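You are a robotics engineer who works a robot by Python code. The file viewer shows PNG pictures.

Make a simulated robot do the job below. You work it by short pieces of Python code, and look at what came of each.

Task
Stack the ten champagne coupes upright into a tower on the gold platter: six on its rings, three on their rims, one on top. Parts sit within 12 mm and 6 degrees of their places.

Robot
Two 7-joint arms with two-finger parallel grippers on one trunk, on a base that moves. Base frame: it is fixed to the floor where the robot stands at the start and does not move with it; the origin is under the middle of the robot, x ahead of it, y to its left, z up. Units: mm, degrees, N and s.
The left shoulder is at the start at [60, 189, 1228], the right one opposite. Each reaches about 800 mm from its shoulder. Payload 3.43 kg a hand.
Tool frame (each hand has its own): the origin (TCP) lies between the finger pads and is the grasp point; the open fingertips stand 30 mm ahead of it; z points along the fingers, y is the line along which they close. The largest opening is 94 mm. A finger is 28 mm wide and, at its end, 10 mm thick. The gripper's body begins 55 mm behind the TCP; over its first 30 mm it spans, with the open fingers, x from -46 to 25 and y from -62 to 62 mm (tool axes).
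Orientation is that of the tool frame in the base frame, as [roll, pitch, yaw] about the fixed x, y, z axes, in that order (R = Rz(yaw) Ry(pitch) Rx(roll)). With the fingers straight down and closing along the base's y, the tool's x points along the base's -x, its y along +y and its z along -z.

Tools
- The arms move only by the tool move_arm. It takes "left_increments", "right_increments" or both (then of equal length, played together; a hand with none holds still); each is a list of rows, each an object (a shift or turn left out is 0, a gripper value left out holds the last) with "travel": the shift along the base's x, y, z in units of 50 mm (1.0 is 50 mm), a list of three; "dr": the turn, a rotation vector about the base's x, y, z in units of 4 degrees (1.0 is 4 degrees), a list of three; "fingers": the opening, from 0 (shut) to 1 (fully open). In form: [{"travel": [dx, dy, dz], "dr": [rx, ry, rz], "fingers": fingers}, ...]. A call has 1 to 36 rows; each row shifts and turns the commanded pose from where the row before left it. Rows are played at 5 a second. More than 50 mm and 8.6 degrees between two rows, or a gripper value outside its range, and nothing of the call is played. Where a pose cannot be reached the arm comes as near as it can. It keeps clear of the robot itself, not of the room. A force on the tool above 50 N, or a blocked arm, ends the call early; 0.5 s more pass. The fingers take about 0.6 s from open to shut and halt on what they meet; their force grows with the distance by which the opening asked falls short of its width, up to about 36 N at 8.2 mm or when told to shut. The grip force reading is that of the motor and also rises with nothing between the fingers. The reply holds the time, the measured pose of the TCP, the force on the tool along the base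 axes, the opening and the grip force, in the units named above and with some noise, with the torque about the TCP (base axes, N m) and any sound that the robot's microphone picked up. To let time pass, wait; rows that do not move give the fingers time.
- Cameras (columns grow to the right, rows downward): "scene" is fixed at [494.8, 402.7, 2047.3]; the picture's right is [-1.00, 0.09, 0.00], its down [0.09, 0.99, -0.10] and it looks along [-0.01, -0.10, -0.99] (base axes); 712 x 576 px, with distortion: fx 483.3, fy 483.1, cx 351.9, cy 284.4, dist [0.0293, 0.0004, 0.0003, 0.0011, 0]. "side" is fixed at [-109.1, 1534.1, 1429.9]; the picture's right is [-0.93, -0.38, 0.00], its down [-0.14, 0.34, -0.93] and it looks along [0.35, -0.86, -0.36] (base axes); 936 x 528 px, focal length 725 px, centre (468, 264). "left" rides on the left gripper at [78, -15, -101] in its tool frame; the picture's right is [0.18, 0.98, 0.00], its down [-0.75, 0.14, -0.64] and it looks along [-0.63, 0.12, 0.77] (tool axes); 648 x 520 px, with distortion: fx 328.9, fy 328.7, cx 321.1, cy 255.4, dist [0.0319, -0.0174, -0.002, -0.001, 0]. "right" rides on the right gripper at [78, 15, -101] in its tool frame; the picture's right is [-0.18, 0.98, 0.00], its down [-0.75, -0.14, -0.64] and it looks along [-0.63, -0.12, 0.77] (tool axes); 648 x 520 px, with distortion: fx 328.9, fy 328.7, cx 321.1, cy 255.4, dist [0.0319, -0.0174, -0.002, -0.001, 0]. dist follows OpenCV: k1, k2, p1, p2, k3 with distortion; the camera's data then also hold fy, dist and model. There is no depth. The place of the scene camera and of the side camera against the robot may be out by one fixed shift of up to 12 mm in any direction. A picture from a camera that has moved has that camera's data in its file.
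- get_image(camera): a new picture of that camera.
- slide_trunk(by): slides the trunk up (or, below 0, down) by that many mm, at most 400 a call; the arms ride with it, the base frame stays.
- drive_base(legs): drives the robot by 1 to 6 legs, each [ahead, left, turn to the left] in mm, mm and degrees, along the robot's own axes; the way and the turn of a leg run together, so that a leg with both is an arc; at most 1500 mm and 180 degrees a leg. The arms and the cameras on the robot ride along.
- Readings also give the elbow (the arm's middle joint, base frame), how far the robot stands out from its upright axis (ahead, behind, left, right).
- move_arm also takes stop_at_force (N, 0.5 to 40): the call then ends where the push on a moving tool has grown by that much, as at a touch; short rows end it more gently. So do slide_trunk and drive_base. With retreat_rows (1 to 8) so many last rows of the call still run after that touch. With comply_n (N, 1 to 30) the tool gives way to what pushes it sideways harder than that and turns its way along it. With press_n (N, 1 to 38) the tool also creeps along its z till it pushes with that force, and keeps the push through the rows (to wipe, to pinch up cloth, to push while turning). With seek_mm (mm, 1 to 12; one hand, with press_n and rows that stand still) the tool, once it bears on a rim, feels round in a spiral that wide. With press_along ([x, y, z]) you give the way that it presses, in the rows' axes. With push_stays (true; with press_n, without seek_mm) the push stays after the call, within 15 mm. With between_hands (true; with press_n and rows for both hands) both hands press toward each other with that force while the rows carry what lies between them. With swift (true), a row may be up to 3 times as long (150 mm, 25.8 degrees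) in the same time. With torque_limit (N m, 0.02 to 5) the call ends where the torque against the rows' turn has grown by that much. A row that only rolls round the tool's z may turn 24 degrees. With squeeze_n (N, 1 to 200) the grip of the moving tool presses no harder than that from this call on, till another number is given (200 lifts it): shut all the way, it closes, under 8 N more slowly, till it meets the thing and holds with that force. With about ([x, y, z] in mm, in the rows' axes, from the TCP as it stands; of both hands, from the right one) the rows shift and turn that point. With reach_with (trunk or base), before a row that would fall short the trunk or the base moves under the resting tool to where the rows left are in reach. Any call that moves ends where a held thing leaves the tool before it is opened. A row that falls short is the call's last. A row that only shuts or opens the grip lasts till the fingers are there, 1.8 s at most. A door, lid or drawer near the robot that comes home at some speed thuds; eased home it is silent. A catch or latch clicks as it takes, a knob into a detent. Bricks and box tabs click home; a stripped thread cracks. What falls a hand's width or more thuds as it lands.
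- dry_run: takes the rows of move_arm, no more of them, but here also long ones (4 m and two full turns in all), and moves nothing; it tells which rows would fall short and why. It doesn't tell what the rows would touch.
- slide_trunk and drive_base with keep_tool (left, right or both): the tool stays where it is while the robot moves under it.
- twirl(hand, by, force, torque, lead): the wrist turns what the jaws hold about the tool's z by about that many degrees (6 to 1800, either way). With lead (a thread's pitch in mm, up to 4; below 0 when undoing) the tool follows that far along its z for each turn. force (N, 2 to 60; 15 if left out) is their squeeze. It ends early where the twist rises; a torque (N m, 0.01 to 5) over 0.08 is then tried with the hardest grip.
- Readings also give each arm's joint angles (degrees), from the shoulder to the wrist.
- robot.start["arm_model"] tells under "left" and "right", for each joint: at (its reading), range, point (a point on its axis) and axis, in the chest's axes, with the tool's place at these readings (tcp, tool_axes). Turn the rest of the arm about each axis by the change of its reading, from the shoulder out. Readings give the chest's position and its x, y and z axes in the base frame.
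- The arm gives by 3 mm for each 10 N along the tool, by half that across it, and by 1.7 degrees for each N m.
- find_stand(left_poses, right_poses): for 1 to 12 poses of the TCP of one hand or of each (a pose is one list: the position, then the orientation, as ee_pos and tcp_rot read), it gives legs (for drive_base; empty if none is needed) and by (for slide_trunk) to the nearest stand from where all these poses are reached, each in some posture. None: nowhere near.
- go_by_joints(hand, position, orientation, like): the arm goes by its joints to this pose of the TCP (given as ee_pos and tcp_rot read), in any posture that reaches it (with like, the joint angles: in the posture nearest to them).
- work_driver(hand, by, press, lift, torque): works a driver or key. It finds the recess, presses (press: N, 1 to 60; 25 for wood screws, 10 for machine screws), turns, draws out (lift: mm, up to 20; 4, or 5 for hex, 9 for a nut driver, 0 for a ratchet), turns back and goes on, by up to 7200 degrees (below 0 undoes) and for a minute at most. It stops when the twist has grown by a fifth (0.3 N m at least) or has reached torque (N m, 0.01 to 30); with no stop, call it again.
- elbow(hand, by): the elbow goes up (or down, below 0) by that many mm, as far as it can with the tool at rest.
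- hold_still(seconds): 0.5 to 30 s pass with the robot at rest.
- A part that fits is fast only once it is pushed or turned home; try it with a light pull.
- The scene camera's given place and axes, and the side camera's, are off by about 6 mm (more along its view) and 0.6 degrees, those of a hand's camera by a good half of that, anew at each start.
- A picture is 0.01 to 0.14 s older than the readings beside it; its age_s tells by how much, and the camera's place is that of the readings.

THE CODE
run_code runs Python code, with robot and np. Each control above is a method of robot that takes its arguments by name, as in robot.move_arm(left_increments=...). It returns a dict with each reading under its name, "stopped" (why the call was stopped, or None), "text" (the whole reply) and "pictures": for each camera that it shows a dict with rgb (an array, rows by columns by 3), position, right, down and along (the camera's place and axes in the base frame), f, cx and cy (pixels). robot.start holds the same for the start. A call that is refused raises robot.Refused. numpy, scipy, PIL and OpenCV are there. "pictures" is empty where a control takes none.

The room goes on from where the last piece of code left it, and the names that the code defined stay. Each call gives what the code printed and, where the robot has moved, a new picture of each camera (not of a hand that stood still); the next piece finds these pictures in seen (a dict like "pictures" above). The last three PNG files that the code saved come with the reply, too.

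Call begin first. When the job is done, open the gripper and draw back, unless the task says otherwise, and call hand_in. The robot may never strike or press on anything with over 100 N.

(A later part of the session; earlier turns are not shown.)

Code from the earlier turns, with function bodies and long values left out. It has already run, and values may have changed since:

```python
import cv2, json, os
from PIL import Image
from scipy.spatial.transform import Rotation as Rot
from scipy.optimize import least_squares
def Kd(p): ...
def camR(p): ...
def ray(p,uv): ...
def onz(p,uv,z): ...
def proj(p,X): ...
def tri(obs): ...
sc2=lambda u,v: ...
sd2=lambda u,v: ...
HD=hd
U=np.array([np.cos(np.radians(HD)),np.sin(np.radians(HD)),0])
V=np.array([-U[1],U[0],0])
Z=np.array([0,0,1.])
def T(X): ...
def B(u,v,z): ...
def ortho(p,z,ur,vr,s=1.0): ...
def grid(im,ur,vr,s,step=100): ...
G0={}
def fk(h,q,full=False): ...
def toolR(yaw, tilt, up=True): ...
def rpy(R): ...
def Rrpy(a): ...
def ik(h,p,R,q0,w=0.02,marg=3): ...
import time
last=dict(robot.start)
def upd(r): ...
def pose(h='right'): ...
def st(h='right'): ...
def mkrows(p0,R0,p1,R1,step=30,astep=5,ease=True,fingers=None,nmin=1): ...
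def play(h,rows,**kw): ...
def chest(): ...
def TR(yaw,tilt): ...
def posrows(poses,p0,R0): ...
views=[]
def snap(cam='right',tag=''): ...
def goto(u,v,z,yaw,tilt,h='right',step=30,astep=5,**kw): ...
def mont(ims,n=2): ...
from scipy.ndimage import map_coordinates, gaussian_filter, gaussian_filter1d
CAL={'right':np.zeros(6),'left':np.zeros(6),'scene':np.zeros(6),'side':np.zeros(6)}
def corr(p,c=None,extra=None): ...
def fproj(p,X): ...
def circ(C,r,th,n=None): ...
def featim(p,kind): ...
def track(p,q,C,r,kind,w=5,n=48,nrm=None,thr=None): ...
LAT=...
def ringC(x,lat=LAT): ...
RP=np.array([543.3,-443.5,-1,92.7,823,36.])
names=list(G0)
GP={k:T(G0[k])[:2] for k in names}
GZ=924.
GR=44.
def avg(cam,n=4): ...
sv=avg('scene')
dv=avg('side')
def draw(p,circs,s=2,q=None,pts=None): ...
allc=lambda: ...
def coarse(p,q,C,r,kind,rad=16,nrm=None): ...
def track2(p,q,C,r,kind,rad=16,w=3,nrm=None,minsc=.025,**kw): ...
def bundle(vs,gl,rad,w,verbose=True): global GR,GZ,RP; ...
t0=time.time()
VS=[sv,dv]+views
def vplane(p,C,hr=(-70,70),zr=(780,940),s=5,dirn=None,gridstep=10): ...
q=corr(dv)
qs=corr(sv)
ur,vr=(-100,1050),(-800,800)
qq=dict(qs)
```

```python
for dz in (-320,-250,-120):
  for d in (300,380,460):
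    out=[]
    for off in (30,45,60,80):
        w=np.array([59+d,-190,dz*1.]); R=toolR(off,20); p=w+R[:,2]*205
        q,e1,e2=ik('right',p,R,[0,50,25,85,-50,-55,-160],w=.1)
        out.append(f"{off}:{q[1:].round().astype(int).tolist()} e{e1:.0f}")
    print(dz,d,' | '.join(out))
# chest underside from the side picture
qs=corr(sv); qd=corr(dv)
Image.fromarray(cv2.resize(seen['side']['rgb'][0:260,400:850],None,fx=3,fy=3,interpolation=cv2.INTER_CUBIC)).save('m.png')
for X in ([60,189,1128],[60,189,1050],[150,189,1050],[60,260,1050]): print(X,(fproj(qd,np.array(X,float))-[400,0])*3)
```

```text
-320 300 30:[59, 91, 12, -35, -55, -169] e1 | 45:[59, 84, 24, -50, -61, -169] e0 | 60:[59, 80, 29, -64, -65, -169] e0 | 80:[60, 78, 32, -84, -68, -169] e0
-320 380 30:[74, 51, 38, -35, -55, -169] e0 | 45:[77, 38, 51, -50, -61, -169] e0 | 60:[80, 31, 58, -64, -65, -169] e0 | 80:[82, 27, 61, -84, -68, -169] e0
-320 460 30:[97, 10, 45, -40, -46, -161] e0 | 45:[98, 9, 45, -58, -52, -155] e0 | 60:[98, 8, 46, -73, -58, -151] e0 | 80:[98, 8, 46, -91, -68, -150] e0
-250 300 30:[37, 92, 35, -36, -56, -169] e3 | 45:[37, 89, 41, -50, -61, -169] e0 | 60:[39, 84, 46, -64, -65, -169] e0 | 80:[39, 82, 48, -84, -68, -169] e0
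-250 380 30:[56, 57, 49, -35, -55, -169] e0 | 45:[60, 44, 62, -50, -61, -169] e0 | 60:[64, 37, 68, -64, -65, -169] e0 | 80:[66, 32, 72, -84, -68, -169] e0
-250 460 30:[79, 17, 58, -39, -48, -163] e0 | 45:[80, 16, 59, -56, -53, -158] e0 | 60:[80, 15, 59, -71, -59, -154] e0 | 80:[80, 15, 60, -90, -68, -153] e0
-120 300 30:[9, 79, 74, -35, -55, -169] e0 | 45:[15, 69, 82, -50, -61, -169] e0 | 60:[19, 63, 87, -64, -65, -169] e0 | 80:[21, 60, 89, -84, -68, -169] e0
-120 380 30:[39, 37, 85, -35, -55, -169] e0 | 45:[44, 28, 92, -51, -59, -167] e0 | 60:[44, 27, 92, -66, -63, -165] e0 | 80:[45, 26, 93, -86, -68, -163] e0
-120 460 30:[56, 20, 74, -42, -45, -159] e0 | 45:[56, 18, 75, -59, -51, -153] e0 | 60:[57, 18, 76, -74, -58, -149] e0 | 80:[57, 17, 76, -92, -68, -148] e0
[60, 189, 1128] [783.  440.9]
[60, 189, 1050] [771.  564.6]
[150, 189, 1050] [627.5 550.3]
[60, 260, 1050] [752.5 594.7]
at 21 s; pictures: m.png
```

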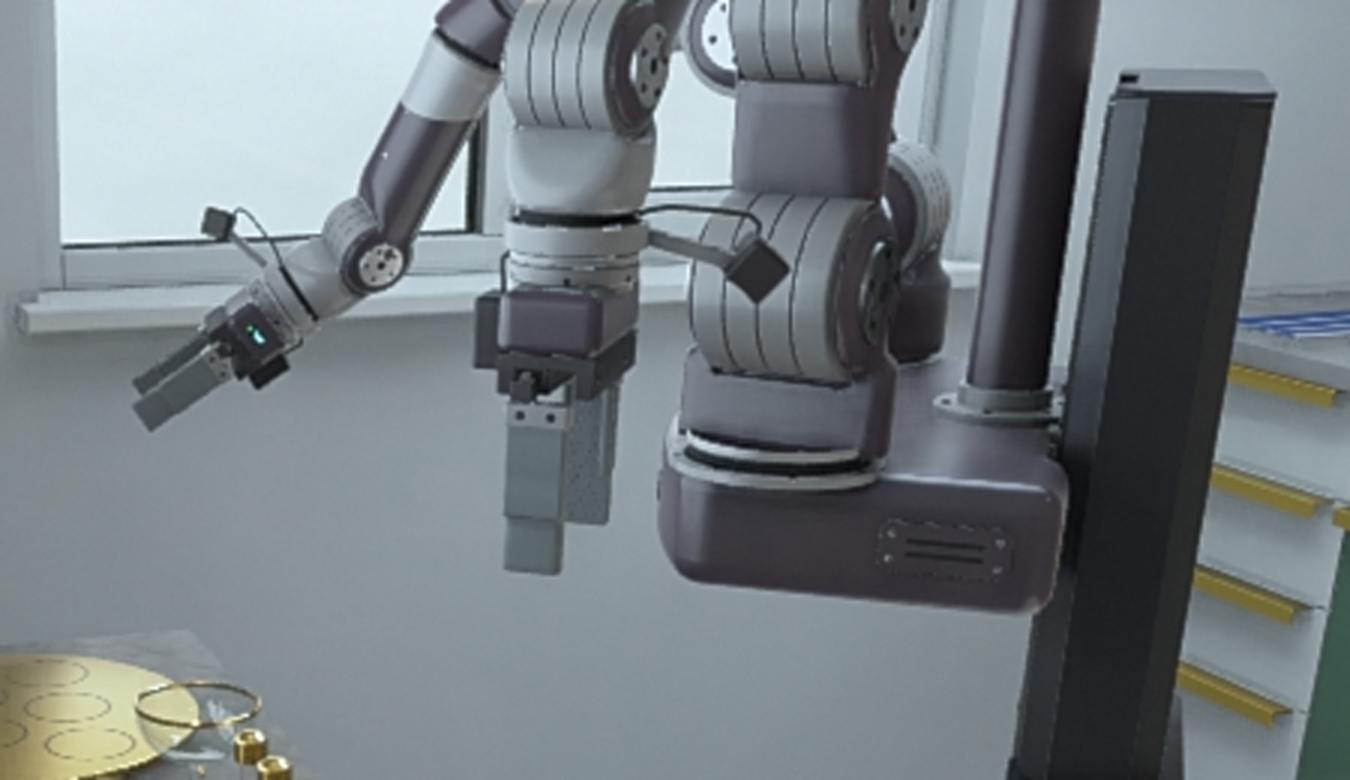

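```python
ZT=799.; GH=114.
def sd_cyl(X,c,r,z0,z1):
    dr=np.hypot(X[:,0]-c[0],X[:,1]-c[1])-r; dz=np.maximum(z0-X[:,2],X[:,2]-z1)
    return np.hypot(np.maximum(dr,0),np.maximum(dz,0))+np.minimum(np.maximum(dr,dz),0)
def sd_box(X,lo,hi):
    d=np.maximum(np.array(lo)-X,X-np.array(hi)); return np.linalg.norm(np.maximum(d,0),axis=1)+np.minimum(d.max(1),0)
def sd_glass(X,c,z0):
    top=z0+GH; d=np.linalg.norm(X-[c[0],c[1],top-1],axis=1)-45.5; bowl=np.maximum(d,X[:,2]-top)
    bowl=np.where(X[:,2]>top,sd_cyl(X,c,45.5,top-1,top),bowl)
    return np.minimum(np.minimum(bowl,sd_cyl(X,c,6.5,z0,top-40)),sd_cyl(X,c,32.5,z0,z0+5))
GL={k:np.r_[GP[k],ZT] for k in names}   # foot centres, table frame
FIX={'table':lambda X:sd_box(X,[335,-650,740],[980,1500,ZT]),'platter':lambda X:sd_cyl(X,[552,-432],165,ZT,808),
 'oct':lambda X:np.minimum(sd_cyl(X,[816,-414],80,ZT,812),sd_cyl(X,[816,-414],16,ZT,835)),
 'lamp':lambda X:np.minimum(sd_cyl(X,[760,74],86,ZT,830),sd_cyl(X,[760,74],13,ZT,1060)),
 'rack':lambda X:np.minimum(sd_box(X,[425,78,ZT],[525,270,845]),sd_box(X,[460,52,ZT],[490,292,812])),
 'pegs':lambda X:np.minimum(sd_box(X,[488,88,ZT],[512,258,972]),sd_box(X,[437,88,ZT],[461,258,924])),
 'card':lambda X:sd_box(X,[728,370,ZT],[925,900,1065]),'red':lambda X:sd_cyl(X,[428,568],33,ZT,860),
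 'tube':lambda X:sd_cyl(X,[539,733],20,ZT,950),'fin':lambda X:sd_cyl(X,[420,665],18,ZT,850),'sill':lambda X:sd_box(X,[930,-820,885],[1100,1500,930]),'window':lambda X:sd_box(X,[1000,-1000,900],[1300,1500,2200])}
def boxpts(lo,hi,st=8):
    g=[np.linspace(a,b,max(2,int((b-a)/st)+1)) for a,b in zip(lo,hi)]; P_=np.stack(np.meshgrid(*g),-1).reshape(-1,3)
    return P_[((P_==np.array(lo))|(P_==np.array(hi))).any(1)]
def handpts(w):
    a=[boxpts([-14,w/2,-55],[14,w/2+12,30]),boxpts([-14,-w/2-12,-55],[14,-w/2,30]),boxpts([-14,w/2,-55],[14,w/2+22,-10]),boxpts([-14,-w/2-22,-55],[14,-w/2,-10]),boxpts([-46,-62,-115],[25,62,-55])]
    a=np.vstack(a); r=np.zeros(len(a))
    b=np.array([[0,0,-135],[0,0,-160],[0,0,-205],[84,16,-108],[55,10,-125]]); rb=[42,42,52,28,15]
    return np.vstack([a,b]),np.r_[r,rb]
def clear(p,R,w=50,held=None,skip=(),elbow=None):
    hp,r=handpts(w); X=T(p+hp@R.T)
    if elbow is not None:
        W=p-205*R[:,2]; X=np.vstack([X,T(W+np.linspace(0,1,10)[:,None]*(elbow-W))]); r=np.r_[r,[44]*9,70]
    out={k:(f(X)-r).min() for k,f in FIX.items()}
    for k,g in GL.items():
        if k!=held and k not in skip: out[k]=(sd_glass(X,g[:2],g[2])-r).min()
    return out
def worst(o,n=3): return ' '.join(f"{k}:{o[k]:.0f}" for k in sorted(o,key=o.get)[:n])
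TILT=20.; HG=42.; SG=5.
def grasp(c,yaw,back=0,up=0,tilt=None):
    R=TR(yaw,tilt or TILT); return B(c[0],c[1],c[2]+HG+up)-R[:,2]*SG-back*B(np.cos(np.radians(yaw)),np.sin(np.radians(yaw)),0),R
def stand(c,yaw,off=45,d=460,hb=0):
    p,R=grasp(c,yaw); W=T(p-205*R[:,2])[:2]; f=np.radians(yaw-off); S_=W-d*np.array([np.cos(f),np.sin(f)]); a=np.radians(hb)
    return np.r_[S_-np.array([[np.cos(a),-np.sin(a)],[np.sin(a),np.cos(a)]])@[59,-190],hb]
def armat(stn,zc,p,R,q0=[0,70,15,65,-55,-52,-155]):
    Rc=Rot.from_euler('z',HD+stn[2],degrees=True).as_matrix(); c=B(stn[0],stn[1],zc)
    w=Rc.T@(p-205*R[:,2]-c); q0=np.array(q0,float); q0[0]=-np.degrees(np.arctan2(w[1]+190,w[0]-59))
    q,e1,e2=ik('right',Rc.T@(p-c),Rc.T@R,q0,w=.1)
    return q,e1+e2,c+Rc@fk('right',q,True)[2][3]
save=dict(GL)
for k,yaw,off in [('A',0,35),('B',10,45),('C',10,45),('D',0,40),('E',60,50),('F',90,65),('J',35,45),('I',20,40),('G',-12,35),('H',0,40)]:
    stn=stand(GL[k],yaw,off); print(k,yaw,stn)
    for back,up in [(0,0),(80,25),(80,150),(0,200)]:
        p,R=grasp(GL[k],yaw,back,up); q,e,el=armat(stn,1150,p,R)
        print('   ',back,up,q.round(),round(e,1),worst(clear(p,R,50,held=k if up==200 else None,elbow=el),4))
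    GL.pop(k)
GL=save
```

```text
A 0 [ 166.9 -115.5    0. ]
    0 0 [  35.   77.   16.   61.  -45.  -50. -161.] 0.0 A:10 table:19 platter:20 oct:39
    80 25 [  42.   61.   30.   75.  -46.  -60. -169.] 0.2 A:25 platter:35 table:44 oct:69
    80 150 [  42.   43.   22.   94.  -50.  -55. -163.] 0.1 A:60 platter:160 oct:169 table:169
    0 200 [  35.   46.   14.   83.  -53.  -43. -150.] 0.1 sill:143 window:172 oct:211 platter:212
B 10 [-158.8  297.3    0. ]
    0 0 [  35.   77.   16.   61.  -56.  -53. -158.] 0.0 B:10 table:19 platter:110 E:125
    80 25 [  43.   64.   24.   77.  -59.  -61. -166.] 0.1 B:25 table:44 platter:135 rack:162
    80 150 [  43.   45.   20.   92.  -63.  -58. -158.] 0.1 B:60 table:169 pegs:193 E:195
    0 200 [  35.   47.   13.   83.  -64.  -48. -145.] 0.1 E:159 C:177 pegs:177 table:219
C 10 [ 50.8 234.4   0. ]
    0 0 [  35.   77.   16.   61.  -56.  -53. -158.] 0.0 C:10 table:19 platter:21 D:86
    80 25 [  43.   64.   24.   77.  -59.  -61. -166.] 0.1 C:25 platter:35 table:44 E:148
    80 150 [  43.   45.   20.   92.  -63.  -58. -158.] 0.1 C:60 platter:160 D:166 E:166
    0 200 [  35.   47.   13.   83.  -64.  -48. -145.] 0.1 D:131 E:169 platter:211 lamp:212
D 0 [208.7 325.9   0. ]
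    0 0 [  40.   77.   16.   61.  -50.  -52. -159.] 0.0 D:10 table:19 lamp:86 platter:91
    80 25 [  47.   63.   25.   78.  -52.  -61. -168.] 0.1 D:25 table:44 platter:76 E:97
    80 150 [  47.   44.   21.   93.  -56.  -56. -161.] 0.1 D:60 E:120 table:169 lamp:173
    0 200 [  40.   46.   14.   83.  -58.  -45. -147.] 0.1 sill:130 window:154 lamp:159 E:177
E 60 [-19.5 -19.7   0. ]
    0 0 [ -10.   78.   15.   62.  -61.  -55. -156.] 0.0 E:10 table:19 rack:31 lamp:42
    80 25 [  -1.   65.   22.   76.  -65.  -62. -164.] 0.1 E:25 table:44 rack:68 pegs:76
    80 150 [  -1.   46.   20.   91.  -69.  -59. -156.] 0.1 E:60 pegs:80 rack:143 F:147
    0 200 [ -10.   47.   13.   84.  -69.  -51. -144.] 0.1 pegs:75 lamp:113 F:121 rack:180
F 90 [120.5 -26.7   0. ]
    0 0 [ -25.   78.   15.   62.  -76.  -61. -154.] 0.1 rack:9 F:10 lamp:16 table:19
    80 25 [ -15.   69.   19.   73.  -83.  -66. -159.] 0.1 F:25 rack:28 lamp:31 pegs:37
    80 150 [ -15.   49.   17.   87.  -86.  -65. -151.] 0.1 pegs:41 F:60 lamp:92 rack:129
    0 200 [ -25.   47.   12.   84.  -82.  -59. -141.] 0.1 pegs:51 lamp:89 G:135 H:167
J 35 [-206.5  607.9    0. ]
    0 0 [  10.   77.   16.   61.  -56.  -53. -158.] 0.0 J:10 table:19 red:48 rack:63
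    80 25 [  18.   64.   24.   77.  -59.  -61. -166.] 0.1 J:25 table:44 rack:63 pegs:79
    80 150 [  18.   45.   20.   92.  -63.  -58. -158.] 0.1 J:60 pegs:92 rack:139 red:143
    0 200 [  10.   47.   13.   83.  -64.  -48. -145.] 0.1 pegs:120 I:126 G:162 red:167
I 20 [-66.2 749.9   0. ]
    0 0 [  20.   77.   16.   61.  -50.  -52. -159.] 0.0 I:10 table:19 G:44 red:60
    80 25 [  27.   63.   25.   78.  -52.  -61. -168.] 0.1 I:25 table:44 red:60 rack:71
    80 150 [  27.   44.   21.   93.  -56.  -56. -161.] 0.1 I:60 G:88 pegs:96 red:124
    0 200 [  20.   47.   14.   83.  -58.  -45. -147.] 0.1 card:78 G:116 pegs:129 red:178
G -12 [ 65.9 889.9   0. ]
    0 0 [  47.   77.   17.   61.  -45.  -50. -161.] 0.0 G:10 rack:11 table:19 pegs:26
    80 25 [  54.   60.   30.   75.  -46.  -60. -169.] 0.2 rack:23 G:25 pegs:30 table:44
    80 150 [  54.   43.   22.   94.  -50.  -55. -163.] 0.1 pegs:38 G:60 rack:125 card:139
    0 200 [  47.   46.   14.   83.  -53.  -43. -150.] 0.1 pegs:60 card:63 H:144 rack:175
H 0 [177.4 763.1   0. ]
    0 0 [  40.   77.   16.   61.  -50.  -52. -159.] 0.0 H:10 table:19 pegs:22 card:31
    80 25 [  47.   63.   25.   78.  -52.  -61. -168.] 0.1 pegs:-33 H:25 rack:40 table:44
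    80 150 [  47.   44.   21.   93.  -56.  -56. -161.] 0.1 pegs:41 card:55 H:60 rack:153
    0 200 [  40.   46.   14.   83.  -58.  -45. -147.] 0.1 card:31 pegs:110 lamp:131 sill:154
at 21 s; pictures: none, as the robot has not moved
```

```python
def basepose():
    c,Rc=chest(); return np.r_[T(c)[:2],np.degrees(np.arctan2(Rc[1,0],Rc[0,0]))-HD]
def drive(u,v,hb=0,**kw):
    b=basepose(); legs=[]; d=np.array([u,v])-b[:2]; a=np.radians(b[2])
    if np.linalg.norm(d)>4: legs.append([float(d[0]*np.cos(a)+d[1]*np.sin(a)),float(-d[0]*np.sin(a)+d[1]*np.cos(a)),0.])
    if abs(hb-b[2])>2.5: legs.append([0.,0.,float(hb-b[2])])
    if legs:
        r=upd(robot.drive_base(legs=legs,**kw))
        if r['stopped']: print('DRIVE STOPPED',r['stopped'],r['text'])
    print('base',basepose())
goto(400,-480,1120,0,22); st()
drive(0,0,0); st(); print(last['text'])
v=snap(); views.append(v)
Image.fromarray(draw(v,allc(),2)).save('m.png')
```

```text
t=22.9 stop=None T=[ 400.3 -478.8 1120.4] yaw=0.0 tilt=22.2 roll=0.11 q=[8.2, 33.2, 25.1, 91.9, -61.4, -50.0, -152.0] w=94.0 gf=0.1 F=[0.1, 0.6, -0.1] M=[-0.02, 0.01, -0.01] base=[1.2, -2.0, 0.3] chest=[0.4, 0.6, 1229.6]
base [ 2.  -0.5  0.3]
t=25.3 stop=None T=[ 612.4 -126.8 1120.2] yaw=38.5 tilt=22.0 roll=-0.00 q=[8.3, 33.3, 25.0, 91.8, -61.4, -50.1, -151.9] w=94.0 gf=0.0 F=[0.4, -0.5, -0.1] M=[0.01, -0.02, 0.01] base=[-5.8, 1.8, 38.5] chest=[1.9, 0.8, 1227.8]
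time_s: 25.3
left_ee_pos: [-189.7, 447.2, 1159.9]
left_tcp_rot: [-179.9, -0.1, -141.4]
left_wrist_force: [0.2, -0.6, 1.2]
left_moment: [0.05, 0.0, 0.01]
left_grip_width: 94.1
left_finger_force: 0.1
left_joint angles: [76.1, -4.0, 21.0, 116.9, 0.0, 46.1, -76.1]
left_elbow: [-99.9, 245.5, 1528.9]
right_ee_pos: [559.3, 279.7, 1120.2]
right_tcp_rot: [-180.0, -68.0, 76.8]
right_wrist_force: [0.4, -0.5, -0.1]
right_moment: [0.01, -0.02, 0.01]
right_grip_width: 94.0
right_finger_force: 0.0
right_joint angles: [8.3, 33.3, 25.0, 91.8, -61.4, -50.1, -151.9]
right_elbow: [375.4, 11.3, 1415.5]
trunk travel left (down, up): [-801.0, 189.0]
robot x, y, heading: [-5.8, 1.8, 38.5]
stands out: [673.0, 247.0, 530.0, 309.0]
chest position: [1.9, 0.8, 1227.8]
chest axes: [[0.7821, 0.6231, -0.0011], [-0.6231, 0.7821, -0.0003], [0.0006, 0.0009, 1.0]]
at 25 s; pictures: scene, right, left, side, m.png
```

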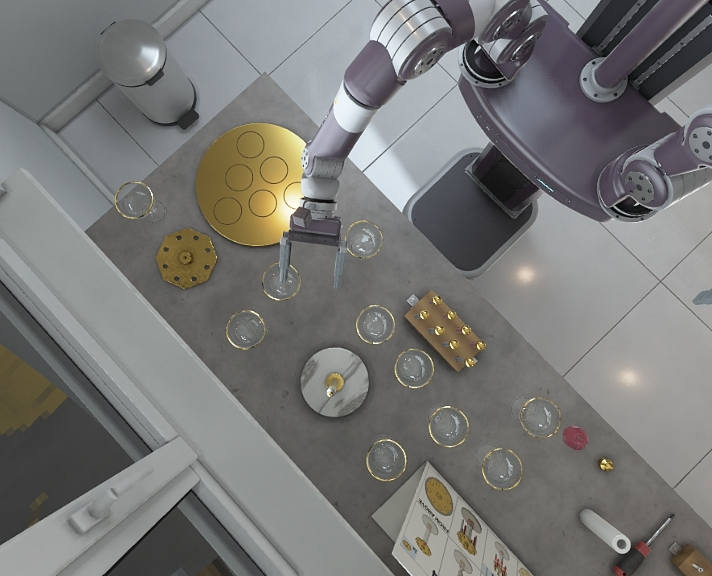

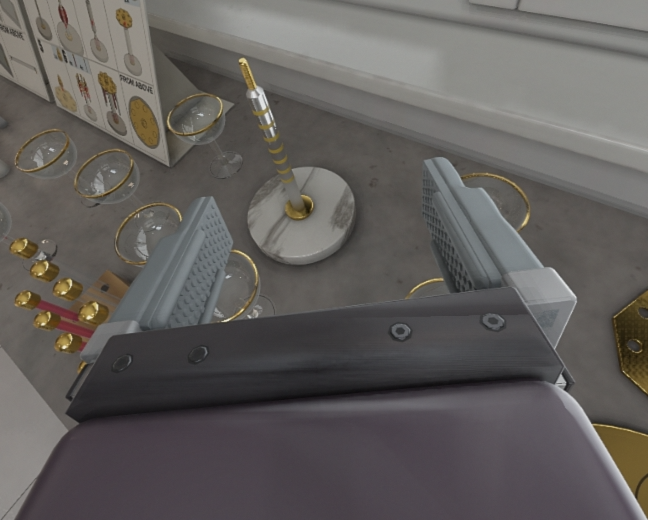

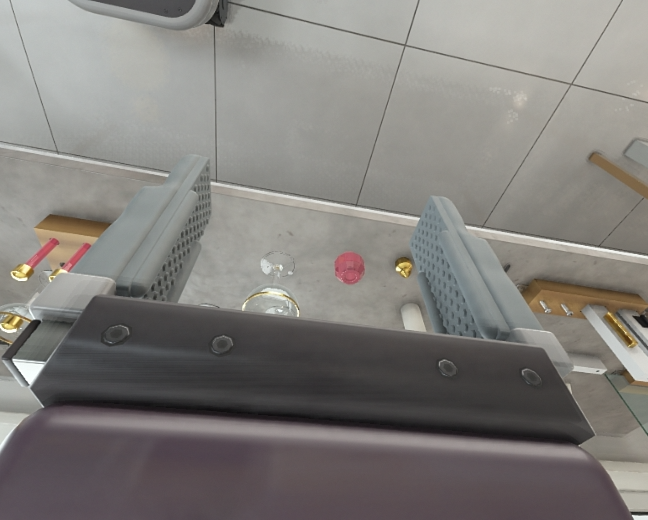

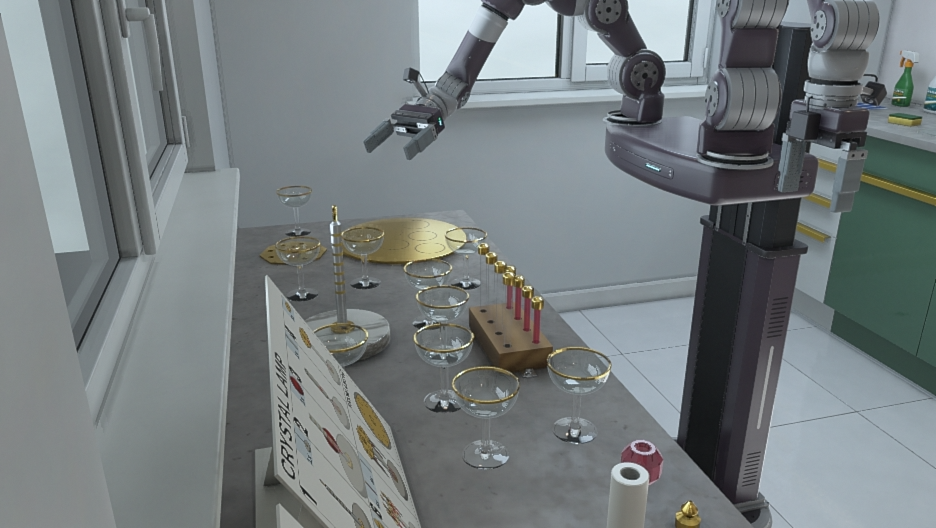

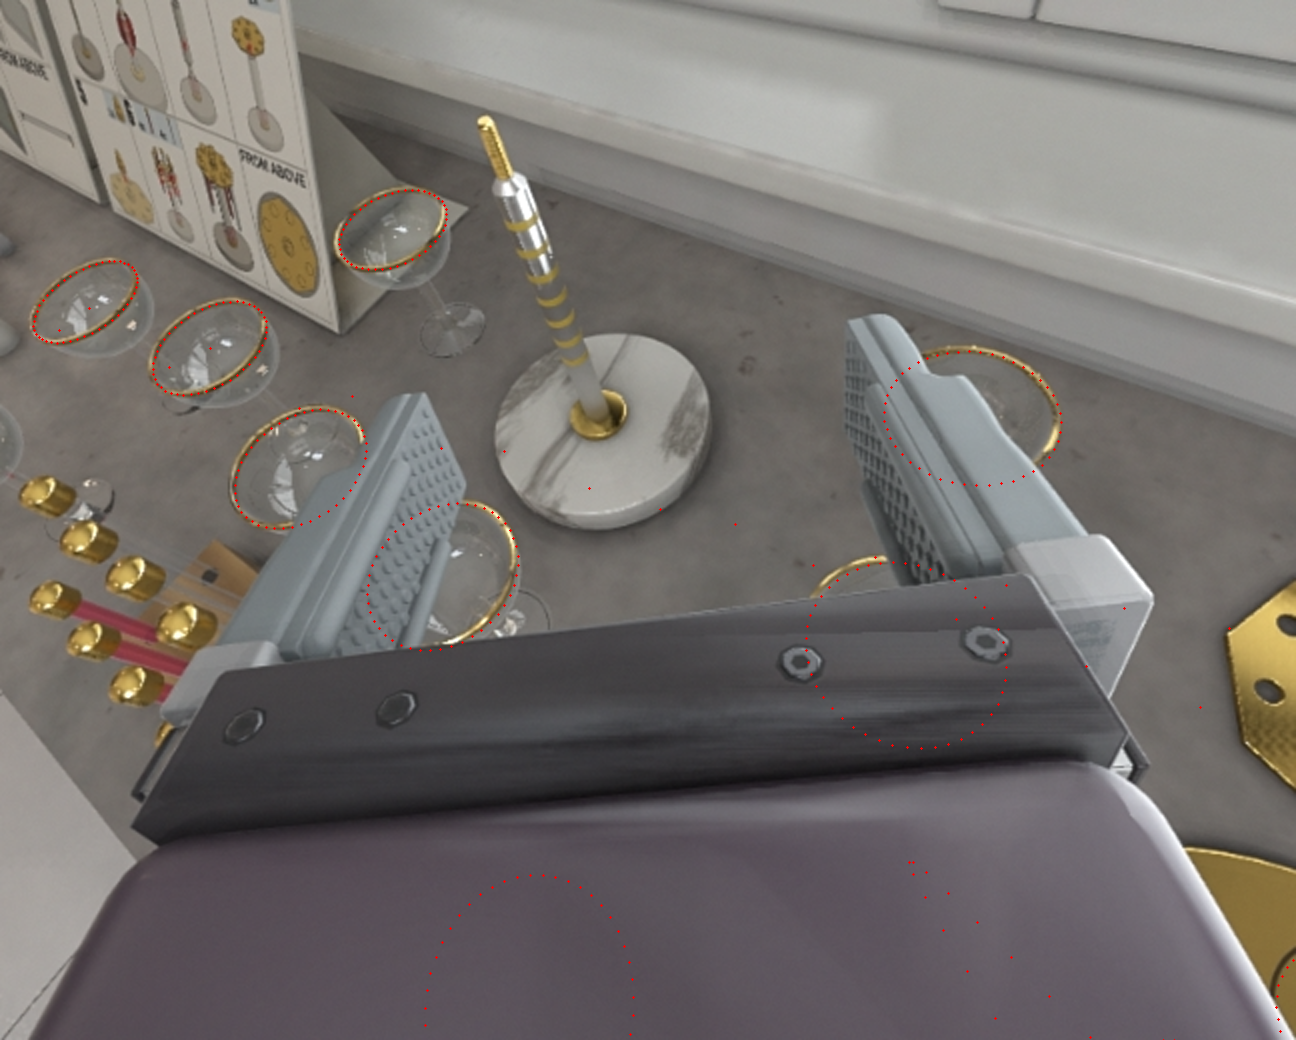

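```python
goto(520,-130,1090,75,30); st(); upd(robot.hold_still(seconds=0.5)); views.append(snap())
goto(520,-250,1080,30,55); st(); upd(robot.hold_still(seconds=0.5)); views.append(snap())
goto(520,-430,1090,5,20); st(); upd(robot.hold_still(seconds=0.5)); views.append(snap())
drive(150,-115,0); st(); upd(robot.hold_still(seconds=0.5)); views.append(snap())
VS=[sv,dv]+views
bundle(VS,names,4,3,False); bundle(VS,names,2,3)
```

```text
t=27.7 stop=None T=[ 519.5 -129.7 1090.6] yaw=74.9 tilt=29.9 roll=-0.05 q=[15.6, 38.8, 20.4, 88.6, -107.3, -65.2, -144.0] w=94.0 gf=0.1 F=[-0.3, 0.1, -0.3] M=[0.01, -0.03, -0.02] base=[-5.8, 1.8, 38.5] chest=[1.9, 0.7, 1227.8]
t=31.8 stop=None T=[ 519.5 -250.1 1079.8] yaw=30.4 tilt=54.8 roll=0.00 q=[19.2, 25.2, 19.7, 103.5, -103.9, -26.8, -118.1] w=94.0 gf=0.0 F=[0.6, 0.5, -0.1] M=[0.01, 0.0, 0.01] base=[-5.8, 1.8, 38.5] chest=[1.7, 0.5, 1227.8]
t=35.1 stop=None T=[ 520.4 -430.6 1089.2] yaw=5.0 tilt=20.2 roll=-0.28 q=[44.3, 26.4, 42.7, 87.4, -58.9, -55.7, -158.4] w=94.0 gf=0.1 F=[0.4, 0.1, 0.4] M=[-0.01, -0.01, 0.02] base=[-5.8, 1.8, 38.5] chest=[0.1, -0.5, 1228.7]
base [ 152.  -115.3    0.3]
t=37.6 stop=None T=[ 670.4 -544.9 1089.4] yaw=4.9 tilt=20.4 roll=-0.28 q=[44.3, 26.4, 42.7, 87.4, -58.9, -55.7, -158.4] w=94.0 gf=0.0 F=[0.1, -1.2, -0.6] M=[0.06, -0.02, -0.03] base=[188.9, -0.3, 38.7] chest=[190.7, 3.6, 1227.4]
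0 scene [ 0.  0.  0. -0. -0.  0.] 0:0.04(48) 1:0.05(48) 2:0.07(48) 3:0.06(48) 4:0.04(48) 5:0.05(48) A:0.14(38) B:0.09(16) C:0.17(16) D:0.12(24) E:0.13(18) F:0.14(29) G:0.10(28) H:0.17(40) I:0.13(34) J:0.14(23)
1 side [ 0.  0. -0. -0. -0.  0.] E:0.13(18) F:0.08(34) G:0.20(40) H:0.14(27) I:0.11(38) J:0.21(39)
2 right [ 0.2  -0.3   0.38  0.05  0.11  0.  ] 0:0.04(48) 1:0.04(48) 2:0.04(43) 3:0.05(16) A:0.10(48) B:0.18(43) C:0.13(48) D:0.13(44)
3 right [ 0.28  0.4  -0.55 -0.01 -0.01 -0.01] 0:0.05(48) 1:0.05(48) 2:0.04(48) 3:0.03(48) 4:0.03(48) 5:0.05(42) A:0.14(28) B:0.13(41) C:0.15(47) D:0.11(44)
4 right [ 0.01 -0.38  0.11 -0.02 -0.    0.01] 0:0.06(48) 1:0.04(48) 2:0.04(48) 3:0.05(39) 4:0.06(48) 5:0.09(29) C:0.12(46) D:0.15(44)
5 right [-0.28  0.25  0.48 -0.05 -0.03 -0.02] 0:0.04(48) 1:0.04(48) 2:0.10(15) 3:0.03(48) 4:0.05(48) B:0.15(48) C:0.19(21) E:0.13(33)
6 right [-0.16 -0.05  0.06 -0.   -0.03 -0.02] 0:0.03(48) 1:0.06(34) 2:0.04(48) 4:0.04(40) 5:0.04(48)
7 right [ 0.48  0.3  -0.12 -0.02  0.01  0.03] D:0.16(22) E:0.20(20) F:0.17(32) G:0.15(47) H:0.17(43) I:0.09(42)
8 right [-0.03  0.01  0.33 -0.01 -0.02  0.02] B:0.12(17) C:0.18(26) E:0.12(48) F:0.12(46)
9 right [-0.5  -0.2  -0.65  0.02 -0.04  0.02] 0:0.05(48) 2:0.04(26) 3:0.10(46) 5:0.04(18) B:0.20(30) C:0.12(30) E:0.15(37)
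10 right [ 0.22  0.13  0.09  0.03  0.04 -0.08] 0:0.03(48) 1:0.05(16) A:0.17(48) B:0.14(28) C:0.14(40) D:0.16(43)
11 right [-0.18 -0.13 -0.3   0.01 -0.02  0.04] A:0.14(48) C:0.29(27) D:0.14(48)
right [ 0.85  0.87 -3.99 -0.15  0.1  -0.11] [0.78 0.67 1.01 0.05 0.05 0.08]
scene [ 7.88  6.48  3.45 -0.5  -0.21  0.29] [3.18 2.92 2.12 0.14 0.15 0.09]
side [ 2.15 10.14 -2.02 -0.34 -0.12  0.03] [3.67 2.67 4.06 0.11 0.16 0.11]
left [0. 0. 0. 0. 0. 0.] [2.5 2.5 2.5 0.3 0.3 0.3]
RP [ 551.05 -431.91   -1.17   92.95  808.51   35.8 ] [0.76 0.8  0.09 0.19 1.29 0.08] GZ,GR 911.839293211973 44.023976794237775 [1.21 0.09]
{'A': [799.8, -569.6], 'B': [470.0, -121.7], 'C': [680.4, -184.6], 'D': [817.1, -159.0], 'E': [590.0, 42.7], 'F': [595.0, 176.6], 'G': [630.3, 324.0], 'H': [784.7, 279.3], 'I': [609.1, 471.6], 'J': [465.6, 452.6]}
at 38 s; pictures: scene, right, left, side
```

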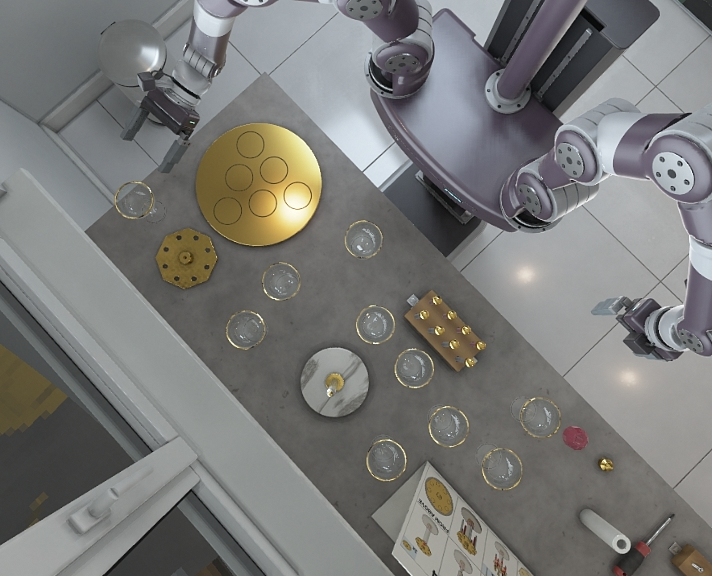

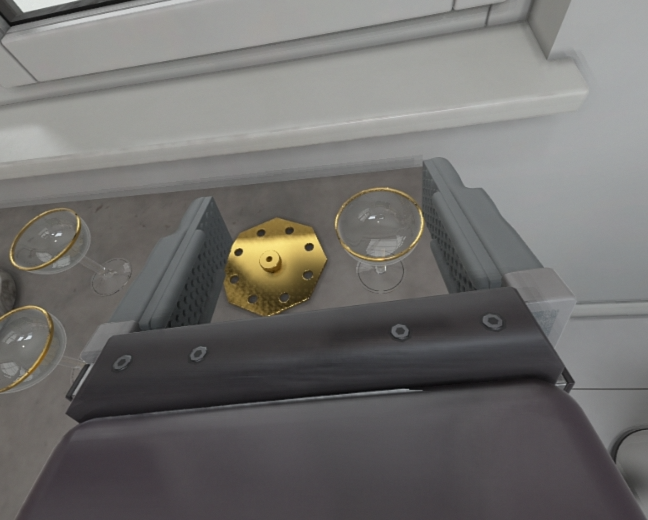

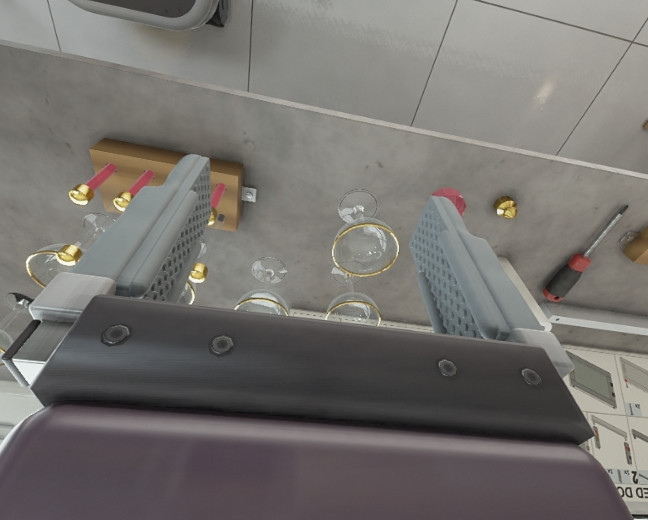

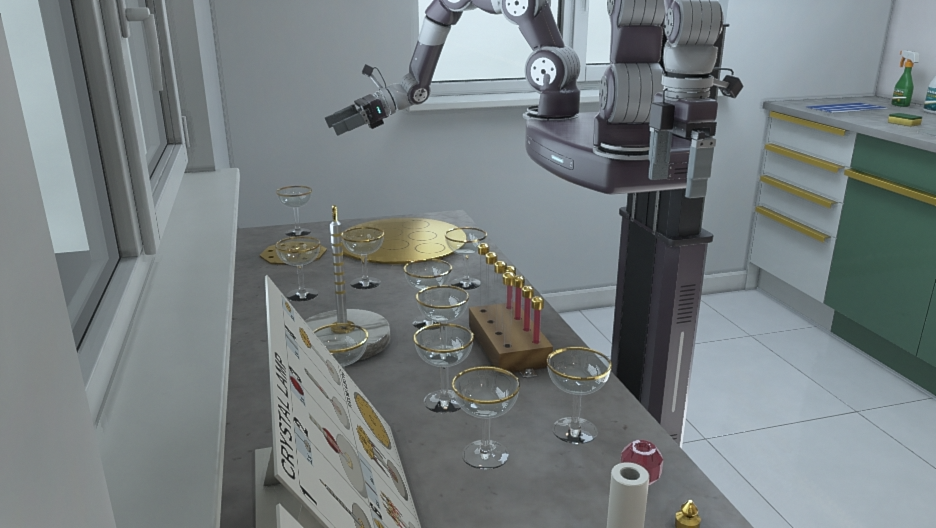

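```python
for k in names: GL[k]=np.r_[GP[k],ZT]
from scipy.spatial.transform import Slerp
HELD=None
def glass_clear(c):
    th=np.linspace(0,6.283,24); e=np.c_[np.cos(th),np.sin(th),0*th]
    X=np.vstack([c+e*r+[0,0,z] for r,z in [(32.5,0),(15,0),(45.5,GH),(45.5,GH-5),(42,GH-18),(30,GH-35)]])
    out={k:f(X).min() for k,f in FIX.items()}
    for k,g in GL.items():
        if k!=HELD: out[k]=sd_glass(X,g[:2],g[2]).min()
    return out
def check(p1,R1,n=10,w=None):
    p0,R0=pose(); sl=Slerp([0,1],Rot.from_matrix([R0,R1])); out={}; og={}
    b=basepose(); zc=last['chest position'][2]; q=np.array(last['right_joint angles']); emax=0
    for s in np.linspace(0,1,n):
        p=p0+(p1-p0)*s; R=sl(s).as_matrix(); q,e,el=armat(b,zc,p,R,q); emax=max(emax,e)
        for k,d in clear(p,R,w or last['right_grip_width'],held=HELD,elbow=el).items(): out[k]=min(out.get(k,1e9),d)
        if HELD:
            for k,d in glass_clear(T(p+R@HOFF)).items(): og[k]=min(og.get(k,1e9),d)
    return out,og,emax,q
def mv(p1,R1,step=25,astep=4,minc=5,ming=5,quiet=False,fingers=None,**kw):
    out,og,e,q=check(p1,R1)
    rows=mkrows(*pose(),p1,R1,step,astep,fingers=fingers)
    dr=robot.dry_run(right_increments=rows[:36])['text']
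    if not quiet: print('  clear',worst(out),'| held',worst(og),'| ik',round(e,1))
    if min(out.values())<minc or (og and min(og.values())<ming) or 'every row is in reach' not in dr:
        raise RuntimeError('not safe: '+worst(out)+' | '+worst(og)+' | '+dr)
    r=play('right',rows,**kw)
    if r['stopped']: st(); raise RuntimeError('stopped '+str(r['stopped']))
    return r
def fingers(w,n=1,**kw):
    r=upd(robot.move_arm(right_increments=[{'fingers':w/94.}]*n,**kw)); return r
upd(robot.slide_trunk(by=-78)); st()
fingers(56)
drive(170,-115)
mv(*grasp(GL['A'],0,110,110)); st()
mv(*grasp(GL['A'],0,90,25)); st()
upd(robot.hold_still(seconds=0.5)); v=snap(); views.append(v)
Image.fromarray(np.hstack([draw(v,allc(),2)[:800,200:1100],vplane(v,B(*GP['A'],0))])).save('m.png')
```

```text
t=39.6 stop=None T=[ 669.4 -544.3 1012.1] yaw=4.9 tilt=20.3 roll=-0.24 q=[44.3, 26.1, 43.1, 87.2, -58.9, -55.7, -158.3] w=94.0 gf=0.1 F=[-0.5, 0.0, 0.4] M=[0.04, 0.03, 0.0] base=[188.8, -0.3, 38.7] chest=[188.8, 3.8, 1149.8]
base [ 170.9 -116.8    0.3]
  clear A:53 platter:120 table:129 | held  | ik 0.0
t=42.9 stop=None T=[ 683.4 -569.5  954.6] yaw=0.1 tilt=19.9 roll=-0.03 q=[46.0, 35.2, 46.3, 80.2, -52.8, -58.1, -164.6] w=55.8 gf=0.0 F=[1.1, 0.6, -0.2] M=[0.03, -0.01, -0.01] base=[206.7, 15.0, 38.4] chest=[206.0, 14.3, 1150.0]
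  clear A:30 platter:35 table:44 | held  | ik 0.0
t=44.7 stop=None T=[ 705.6 -568.8  867.1] yaw=-0.3 tilt=20.0 roll=-0.03 q=[43.4, 53.3, 45.2, 65.5, -48.6, -58.9, -167.3] w=55.8 gf=0.1 F=[0.5, 0.0, -0.1] M=[0.03, -0.02, 0.0] base=[206.8, 15.0, 38.4] chest=[206.1, 14.4, 1150.0]
at 45 s; pictures: scene, right, left, side, m.png
```

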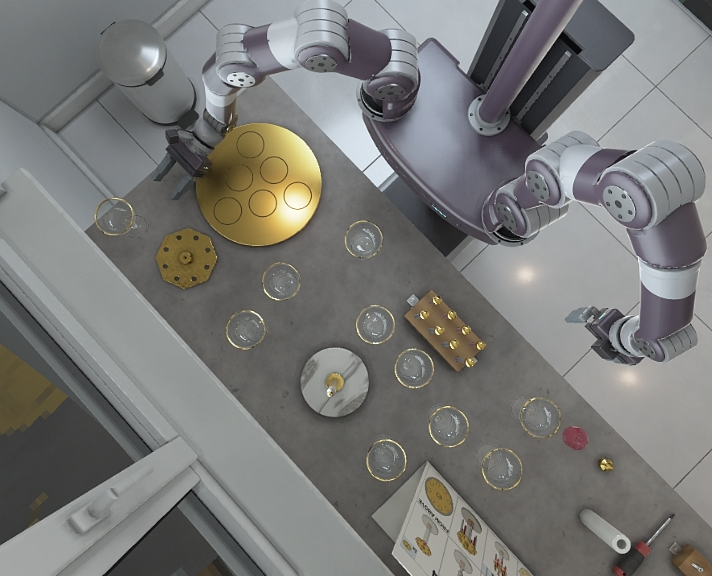

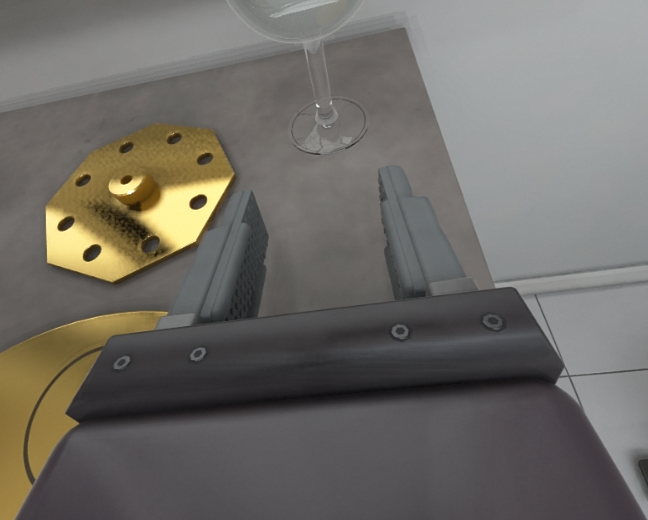

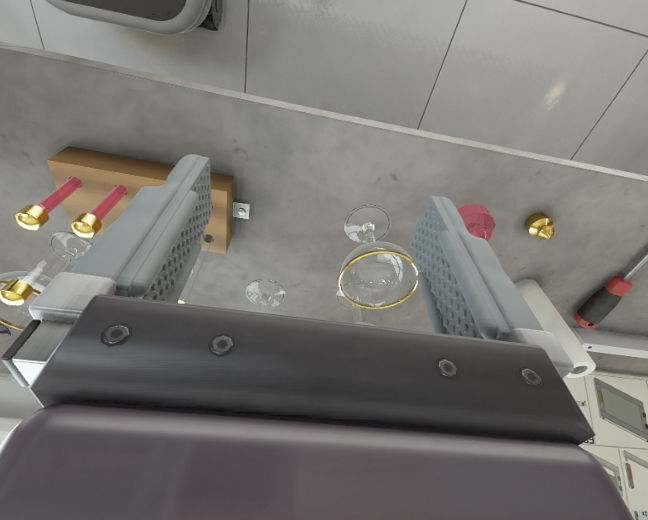

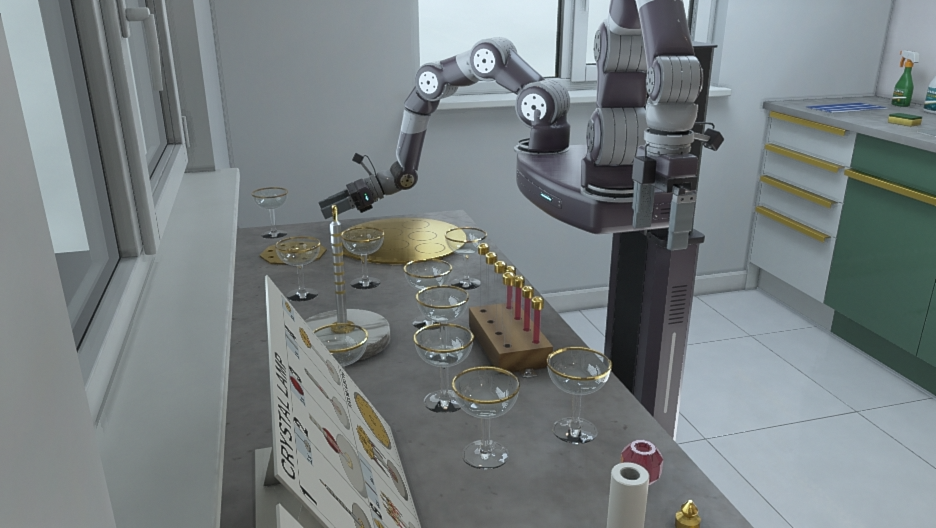

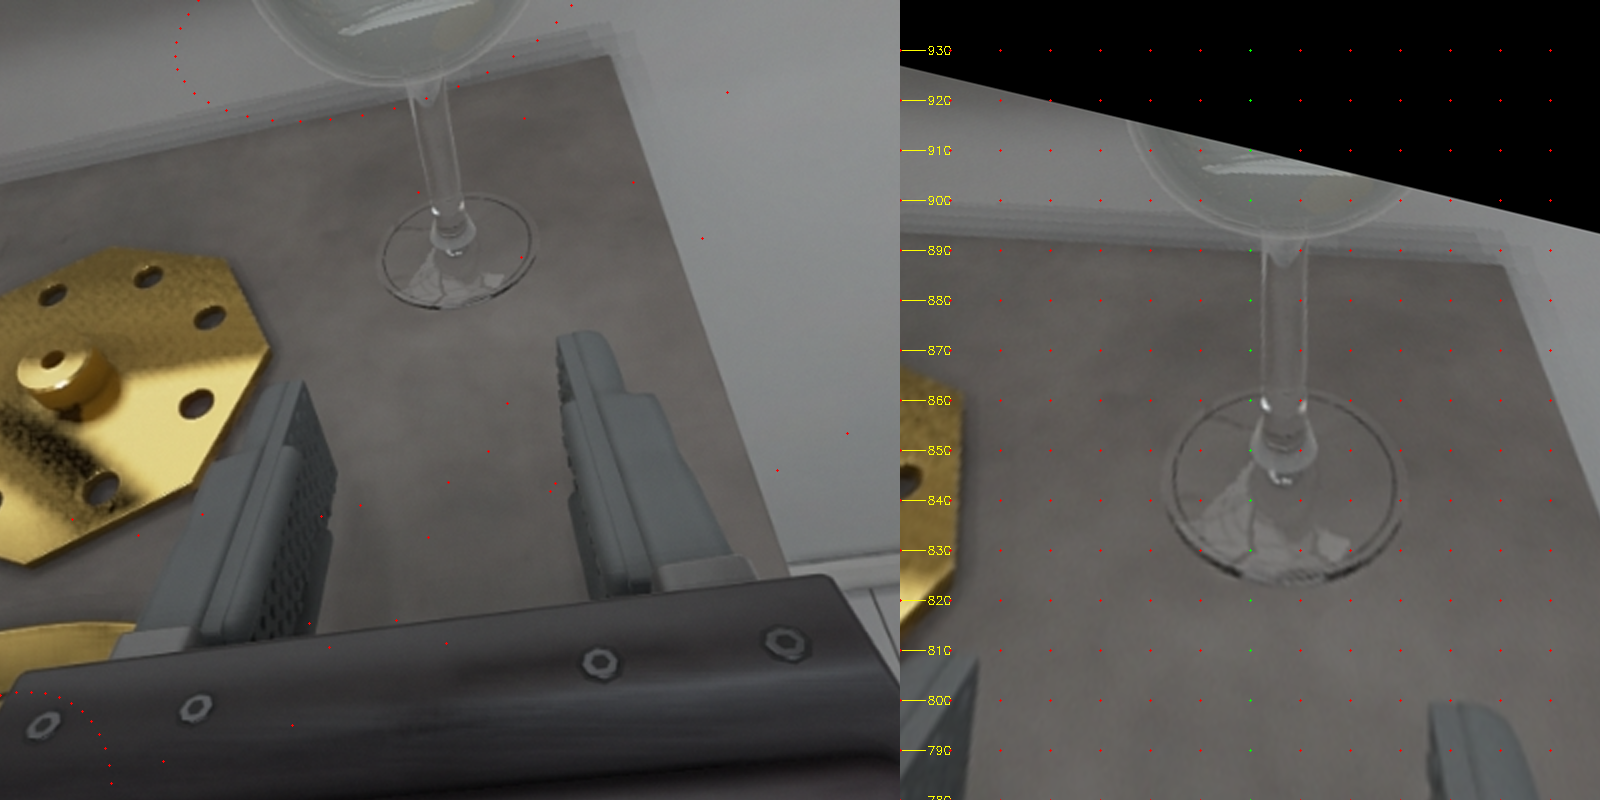

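```python
views.pop()
print(last['text'] if 'text' in last else '')
def fitrim(ps,c0,z=None,rad=16,free_z=False,r=None,verbose=False):
    # rim centre (table frame) from one or more pictures
    c=np.array([c0[0],c0[1],GZ if z is None else z],float); r=r or GR
    for it,rd in enumerate([rad,3,2]):
        obs=[]
        for p in ps:
            q=corr(p,extra=p.get('ex')); o=track2(p,q,B(*c),r,'rim',rd,3)
            if o: obs.append((q,)+o)
        if not obs: return None,None,0
        def f(x):
            C=B(x[0],x[1],x[2] if free_z else c[2]); return np.concatenate([((fproj(q,circ(C,r,th))-m)*nn).sum(1) for q,th,m,nn in obs])
        s=least_squares(f,c if free_z else c[:2],loss='soft_l1',f_scale=.4); c[:len(s.x)]=s.x
    return c,float(np.median(abs(s.fun))),len(s.fun)
s2=avg('scene',3); d2=avg('side',2)
a=T(onz(corr(s2),(115,216),GZ)); print(a)
print('A',fitrim([s2],a), fitrim([s2,d2],a,free_z=True,rad=4))
for k in names[1:]:
    c,e,n=fitrim([s2],GP[k],rad=8); print(k,c[:2]-GP[k],round(e,2),n)
dif=np.abs(s2['rgb'].astype(int)-sv['rgb']).astype(np.uint8)
Image.fromarray(np.clip(dif.astype(int)*3,0,255).astype(np.uint8)).save('m.png')
```

```text
taken
[ 857.8 -569.7  911.8]
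A (array([ 860.3, -571.8,  911.8]), 0.13854840994179746, 42) (array([ 861.4, -574.8,  906.2]), 0.08304758740078147, 42)
B [-0.  -0.3] 0.1 16
C [-0.2  0.4] 0.07 20
D [0.  0.2] 0.07 22
E [ 0.3 -0. ] 0.05 21
F [ 0.1 -0.1] 0.13 28
G [ 0.1 -0.1] 0.11 33
H [-0.1 -0.3] 0.13 40
I [-0.   0.3] 0.14 36
J [-0.1 -0.1] 0.16 22
at 45 s; pictures: m.png
```

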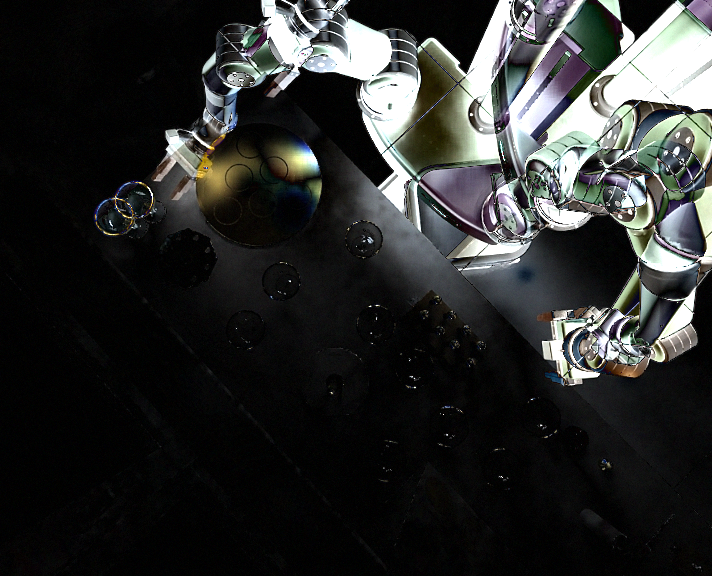

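```python
fs=sorted(os.listdir('pics')); print(len(fs),fs[-40:])
```

```text
126 ['037_scene.json', '037_scene.png', '037_side.json', '037_side.png', '040_right.json', '040_right.png', '043_right.json', '043_right.png', '046_right.json', '046_right.png', '049_right.json', '049_right.png', '050_left.json', '050_left.png', '050_right.json', '050_right.png', '050_scene.json', '050_scene.png', '050_side.json', '050_side.png', '059_right.json', '059_right.png', '060_left.json', '060_left.png', '060_right.json', '060_right.png', '060_scene.json', '060_scene.png', '060_side.json', '060_side.png', '061_scene.json', '061_scene.png', '062_scene.json', '062_scene.png', '063_scene.json', '063_scene.png', '064_side.json', '064_side.png', '065_side.json', '065_side.png']
at 45 s; pictures: none, as the robot has not moved
```

```python
LOG=[]
def upd(r):
    for k,v in r.items():
        if k not in('pictures','taken'): last[k]=v
    if 'time_s' in r:
        LOG.append({'t':r['time_s'],'pos':r.get('right_ee_pos'),'rot':r.get('right_tcp_rot'),'F':r.get('right_wrist_force'),'pics':r.get('pictures')})
        if len(LOG)>60: LOG[-61]['pics']=None
        for l in r['text'].split('\n'):
            if any(s in l.lower() for s in('sound','heard','microphone','short','clink','thud')): print('  NOTE:',l)
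    return r
q=corr(dv)
for uv in [(735,275),(795,275),(705,480)]:
    d=ray(q,uv)[0]
    for y in(-80,80): print(uv,q['position']+d*(y-q['position'][1])/d[1])
GP['A']=np.array([860.3,-571.8]); GL['A']=np.r_[GP['A'],ZT]
mv(*grasp(GL['A'],0,110,130)); st()
upd(robot.hold_still(seconds=0.5)); v=snap()
print(fitrim([v],GP['A'],free_z=True),fitrim([v],GP['A']),fitrim([snap('scene')],GP['A']))
```

```text
(735, 275) [-96.9 -80.  796.1]
(735, 275) [-98.5  80.  857.9]
(795, 275) [-218.2  -80.   815.1]
(795, 275) [-207.8   80.   875. ]
(705, 480) [-96.7 -80.  234.4]
(705, 480) [-98.3  80.  351.7]
  clear platter:34 table:43 A:59 | held  | ik 0.0
t=46.9 stop=None T=[ 745.8 -572.4  973.1] yaw=-0.3 tilt=20.0 roll=-0.03 q=[40.1, 39.1, 41.1, 72.2, -51.2, -50.3, -157.3] w=55.8 gf=0.1 F=[0.1, -0.1, -0.3] M=[-0.03, 0.02, -0.03] base=[206.8, 15.0, 38.4] chest=[206.0, 14.5, 1150.0]
(array([ 861.4, -572.8,  912. ]), 0.12307919329750336, 46) (array([ 861.5, -572.7,  911.8]), 0.13849764914711804, 46) (array([ 860.3, -571.9,  911.8]), 0.1071741028217097, 43)
at 47 s; pictures: scene, right, side
```

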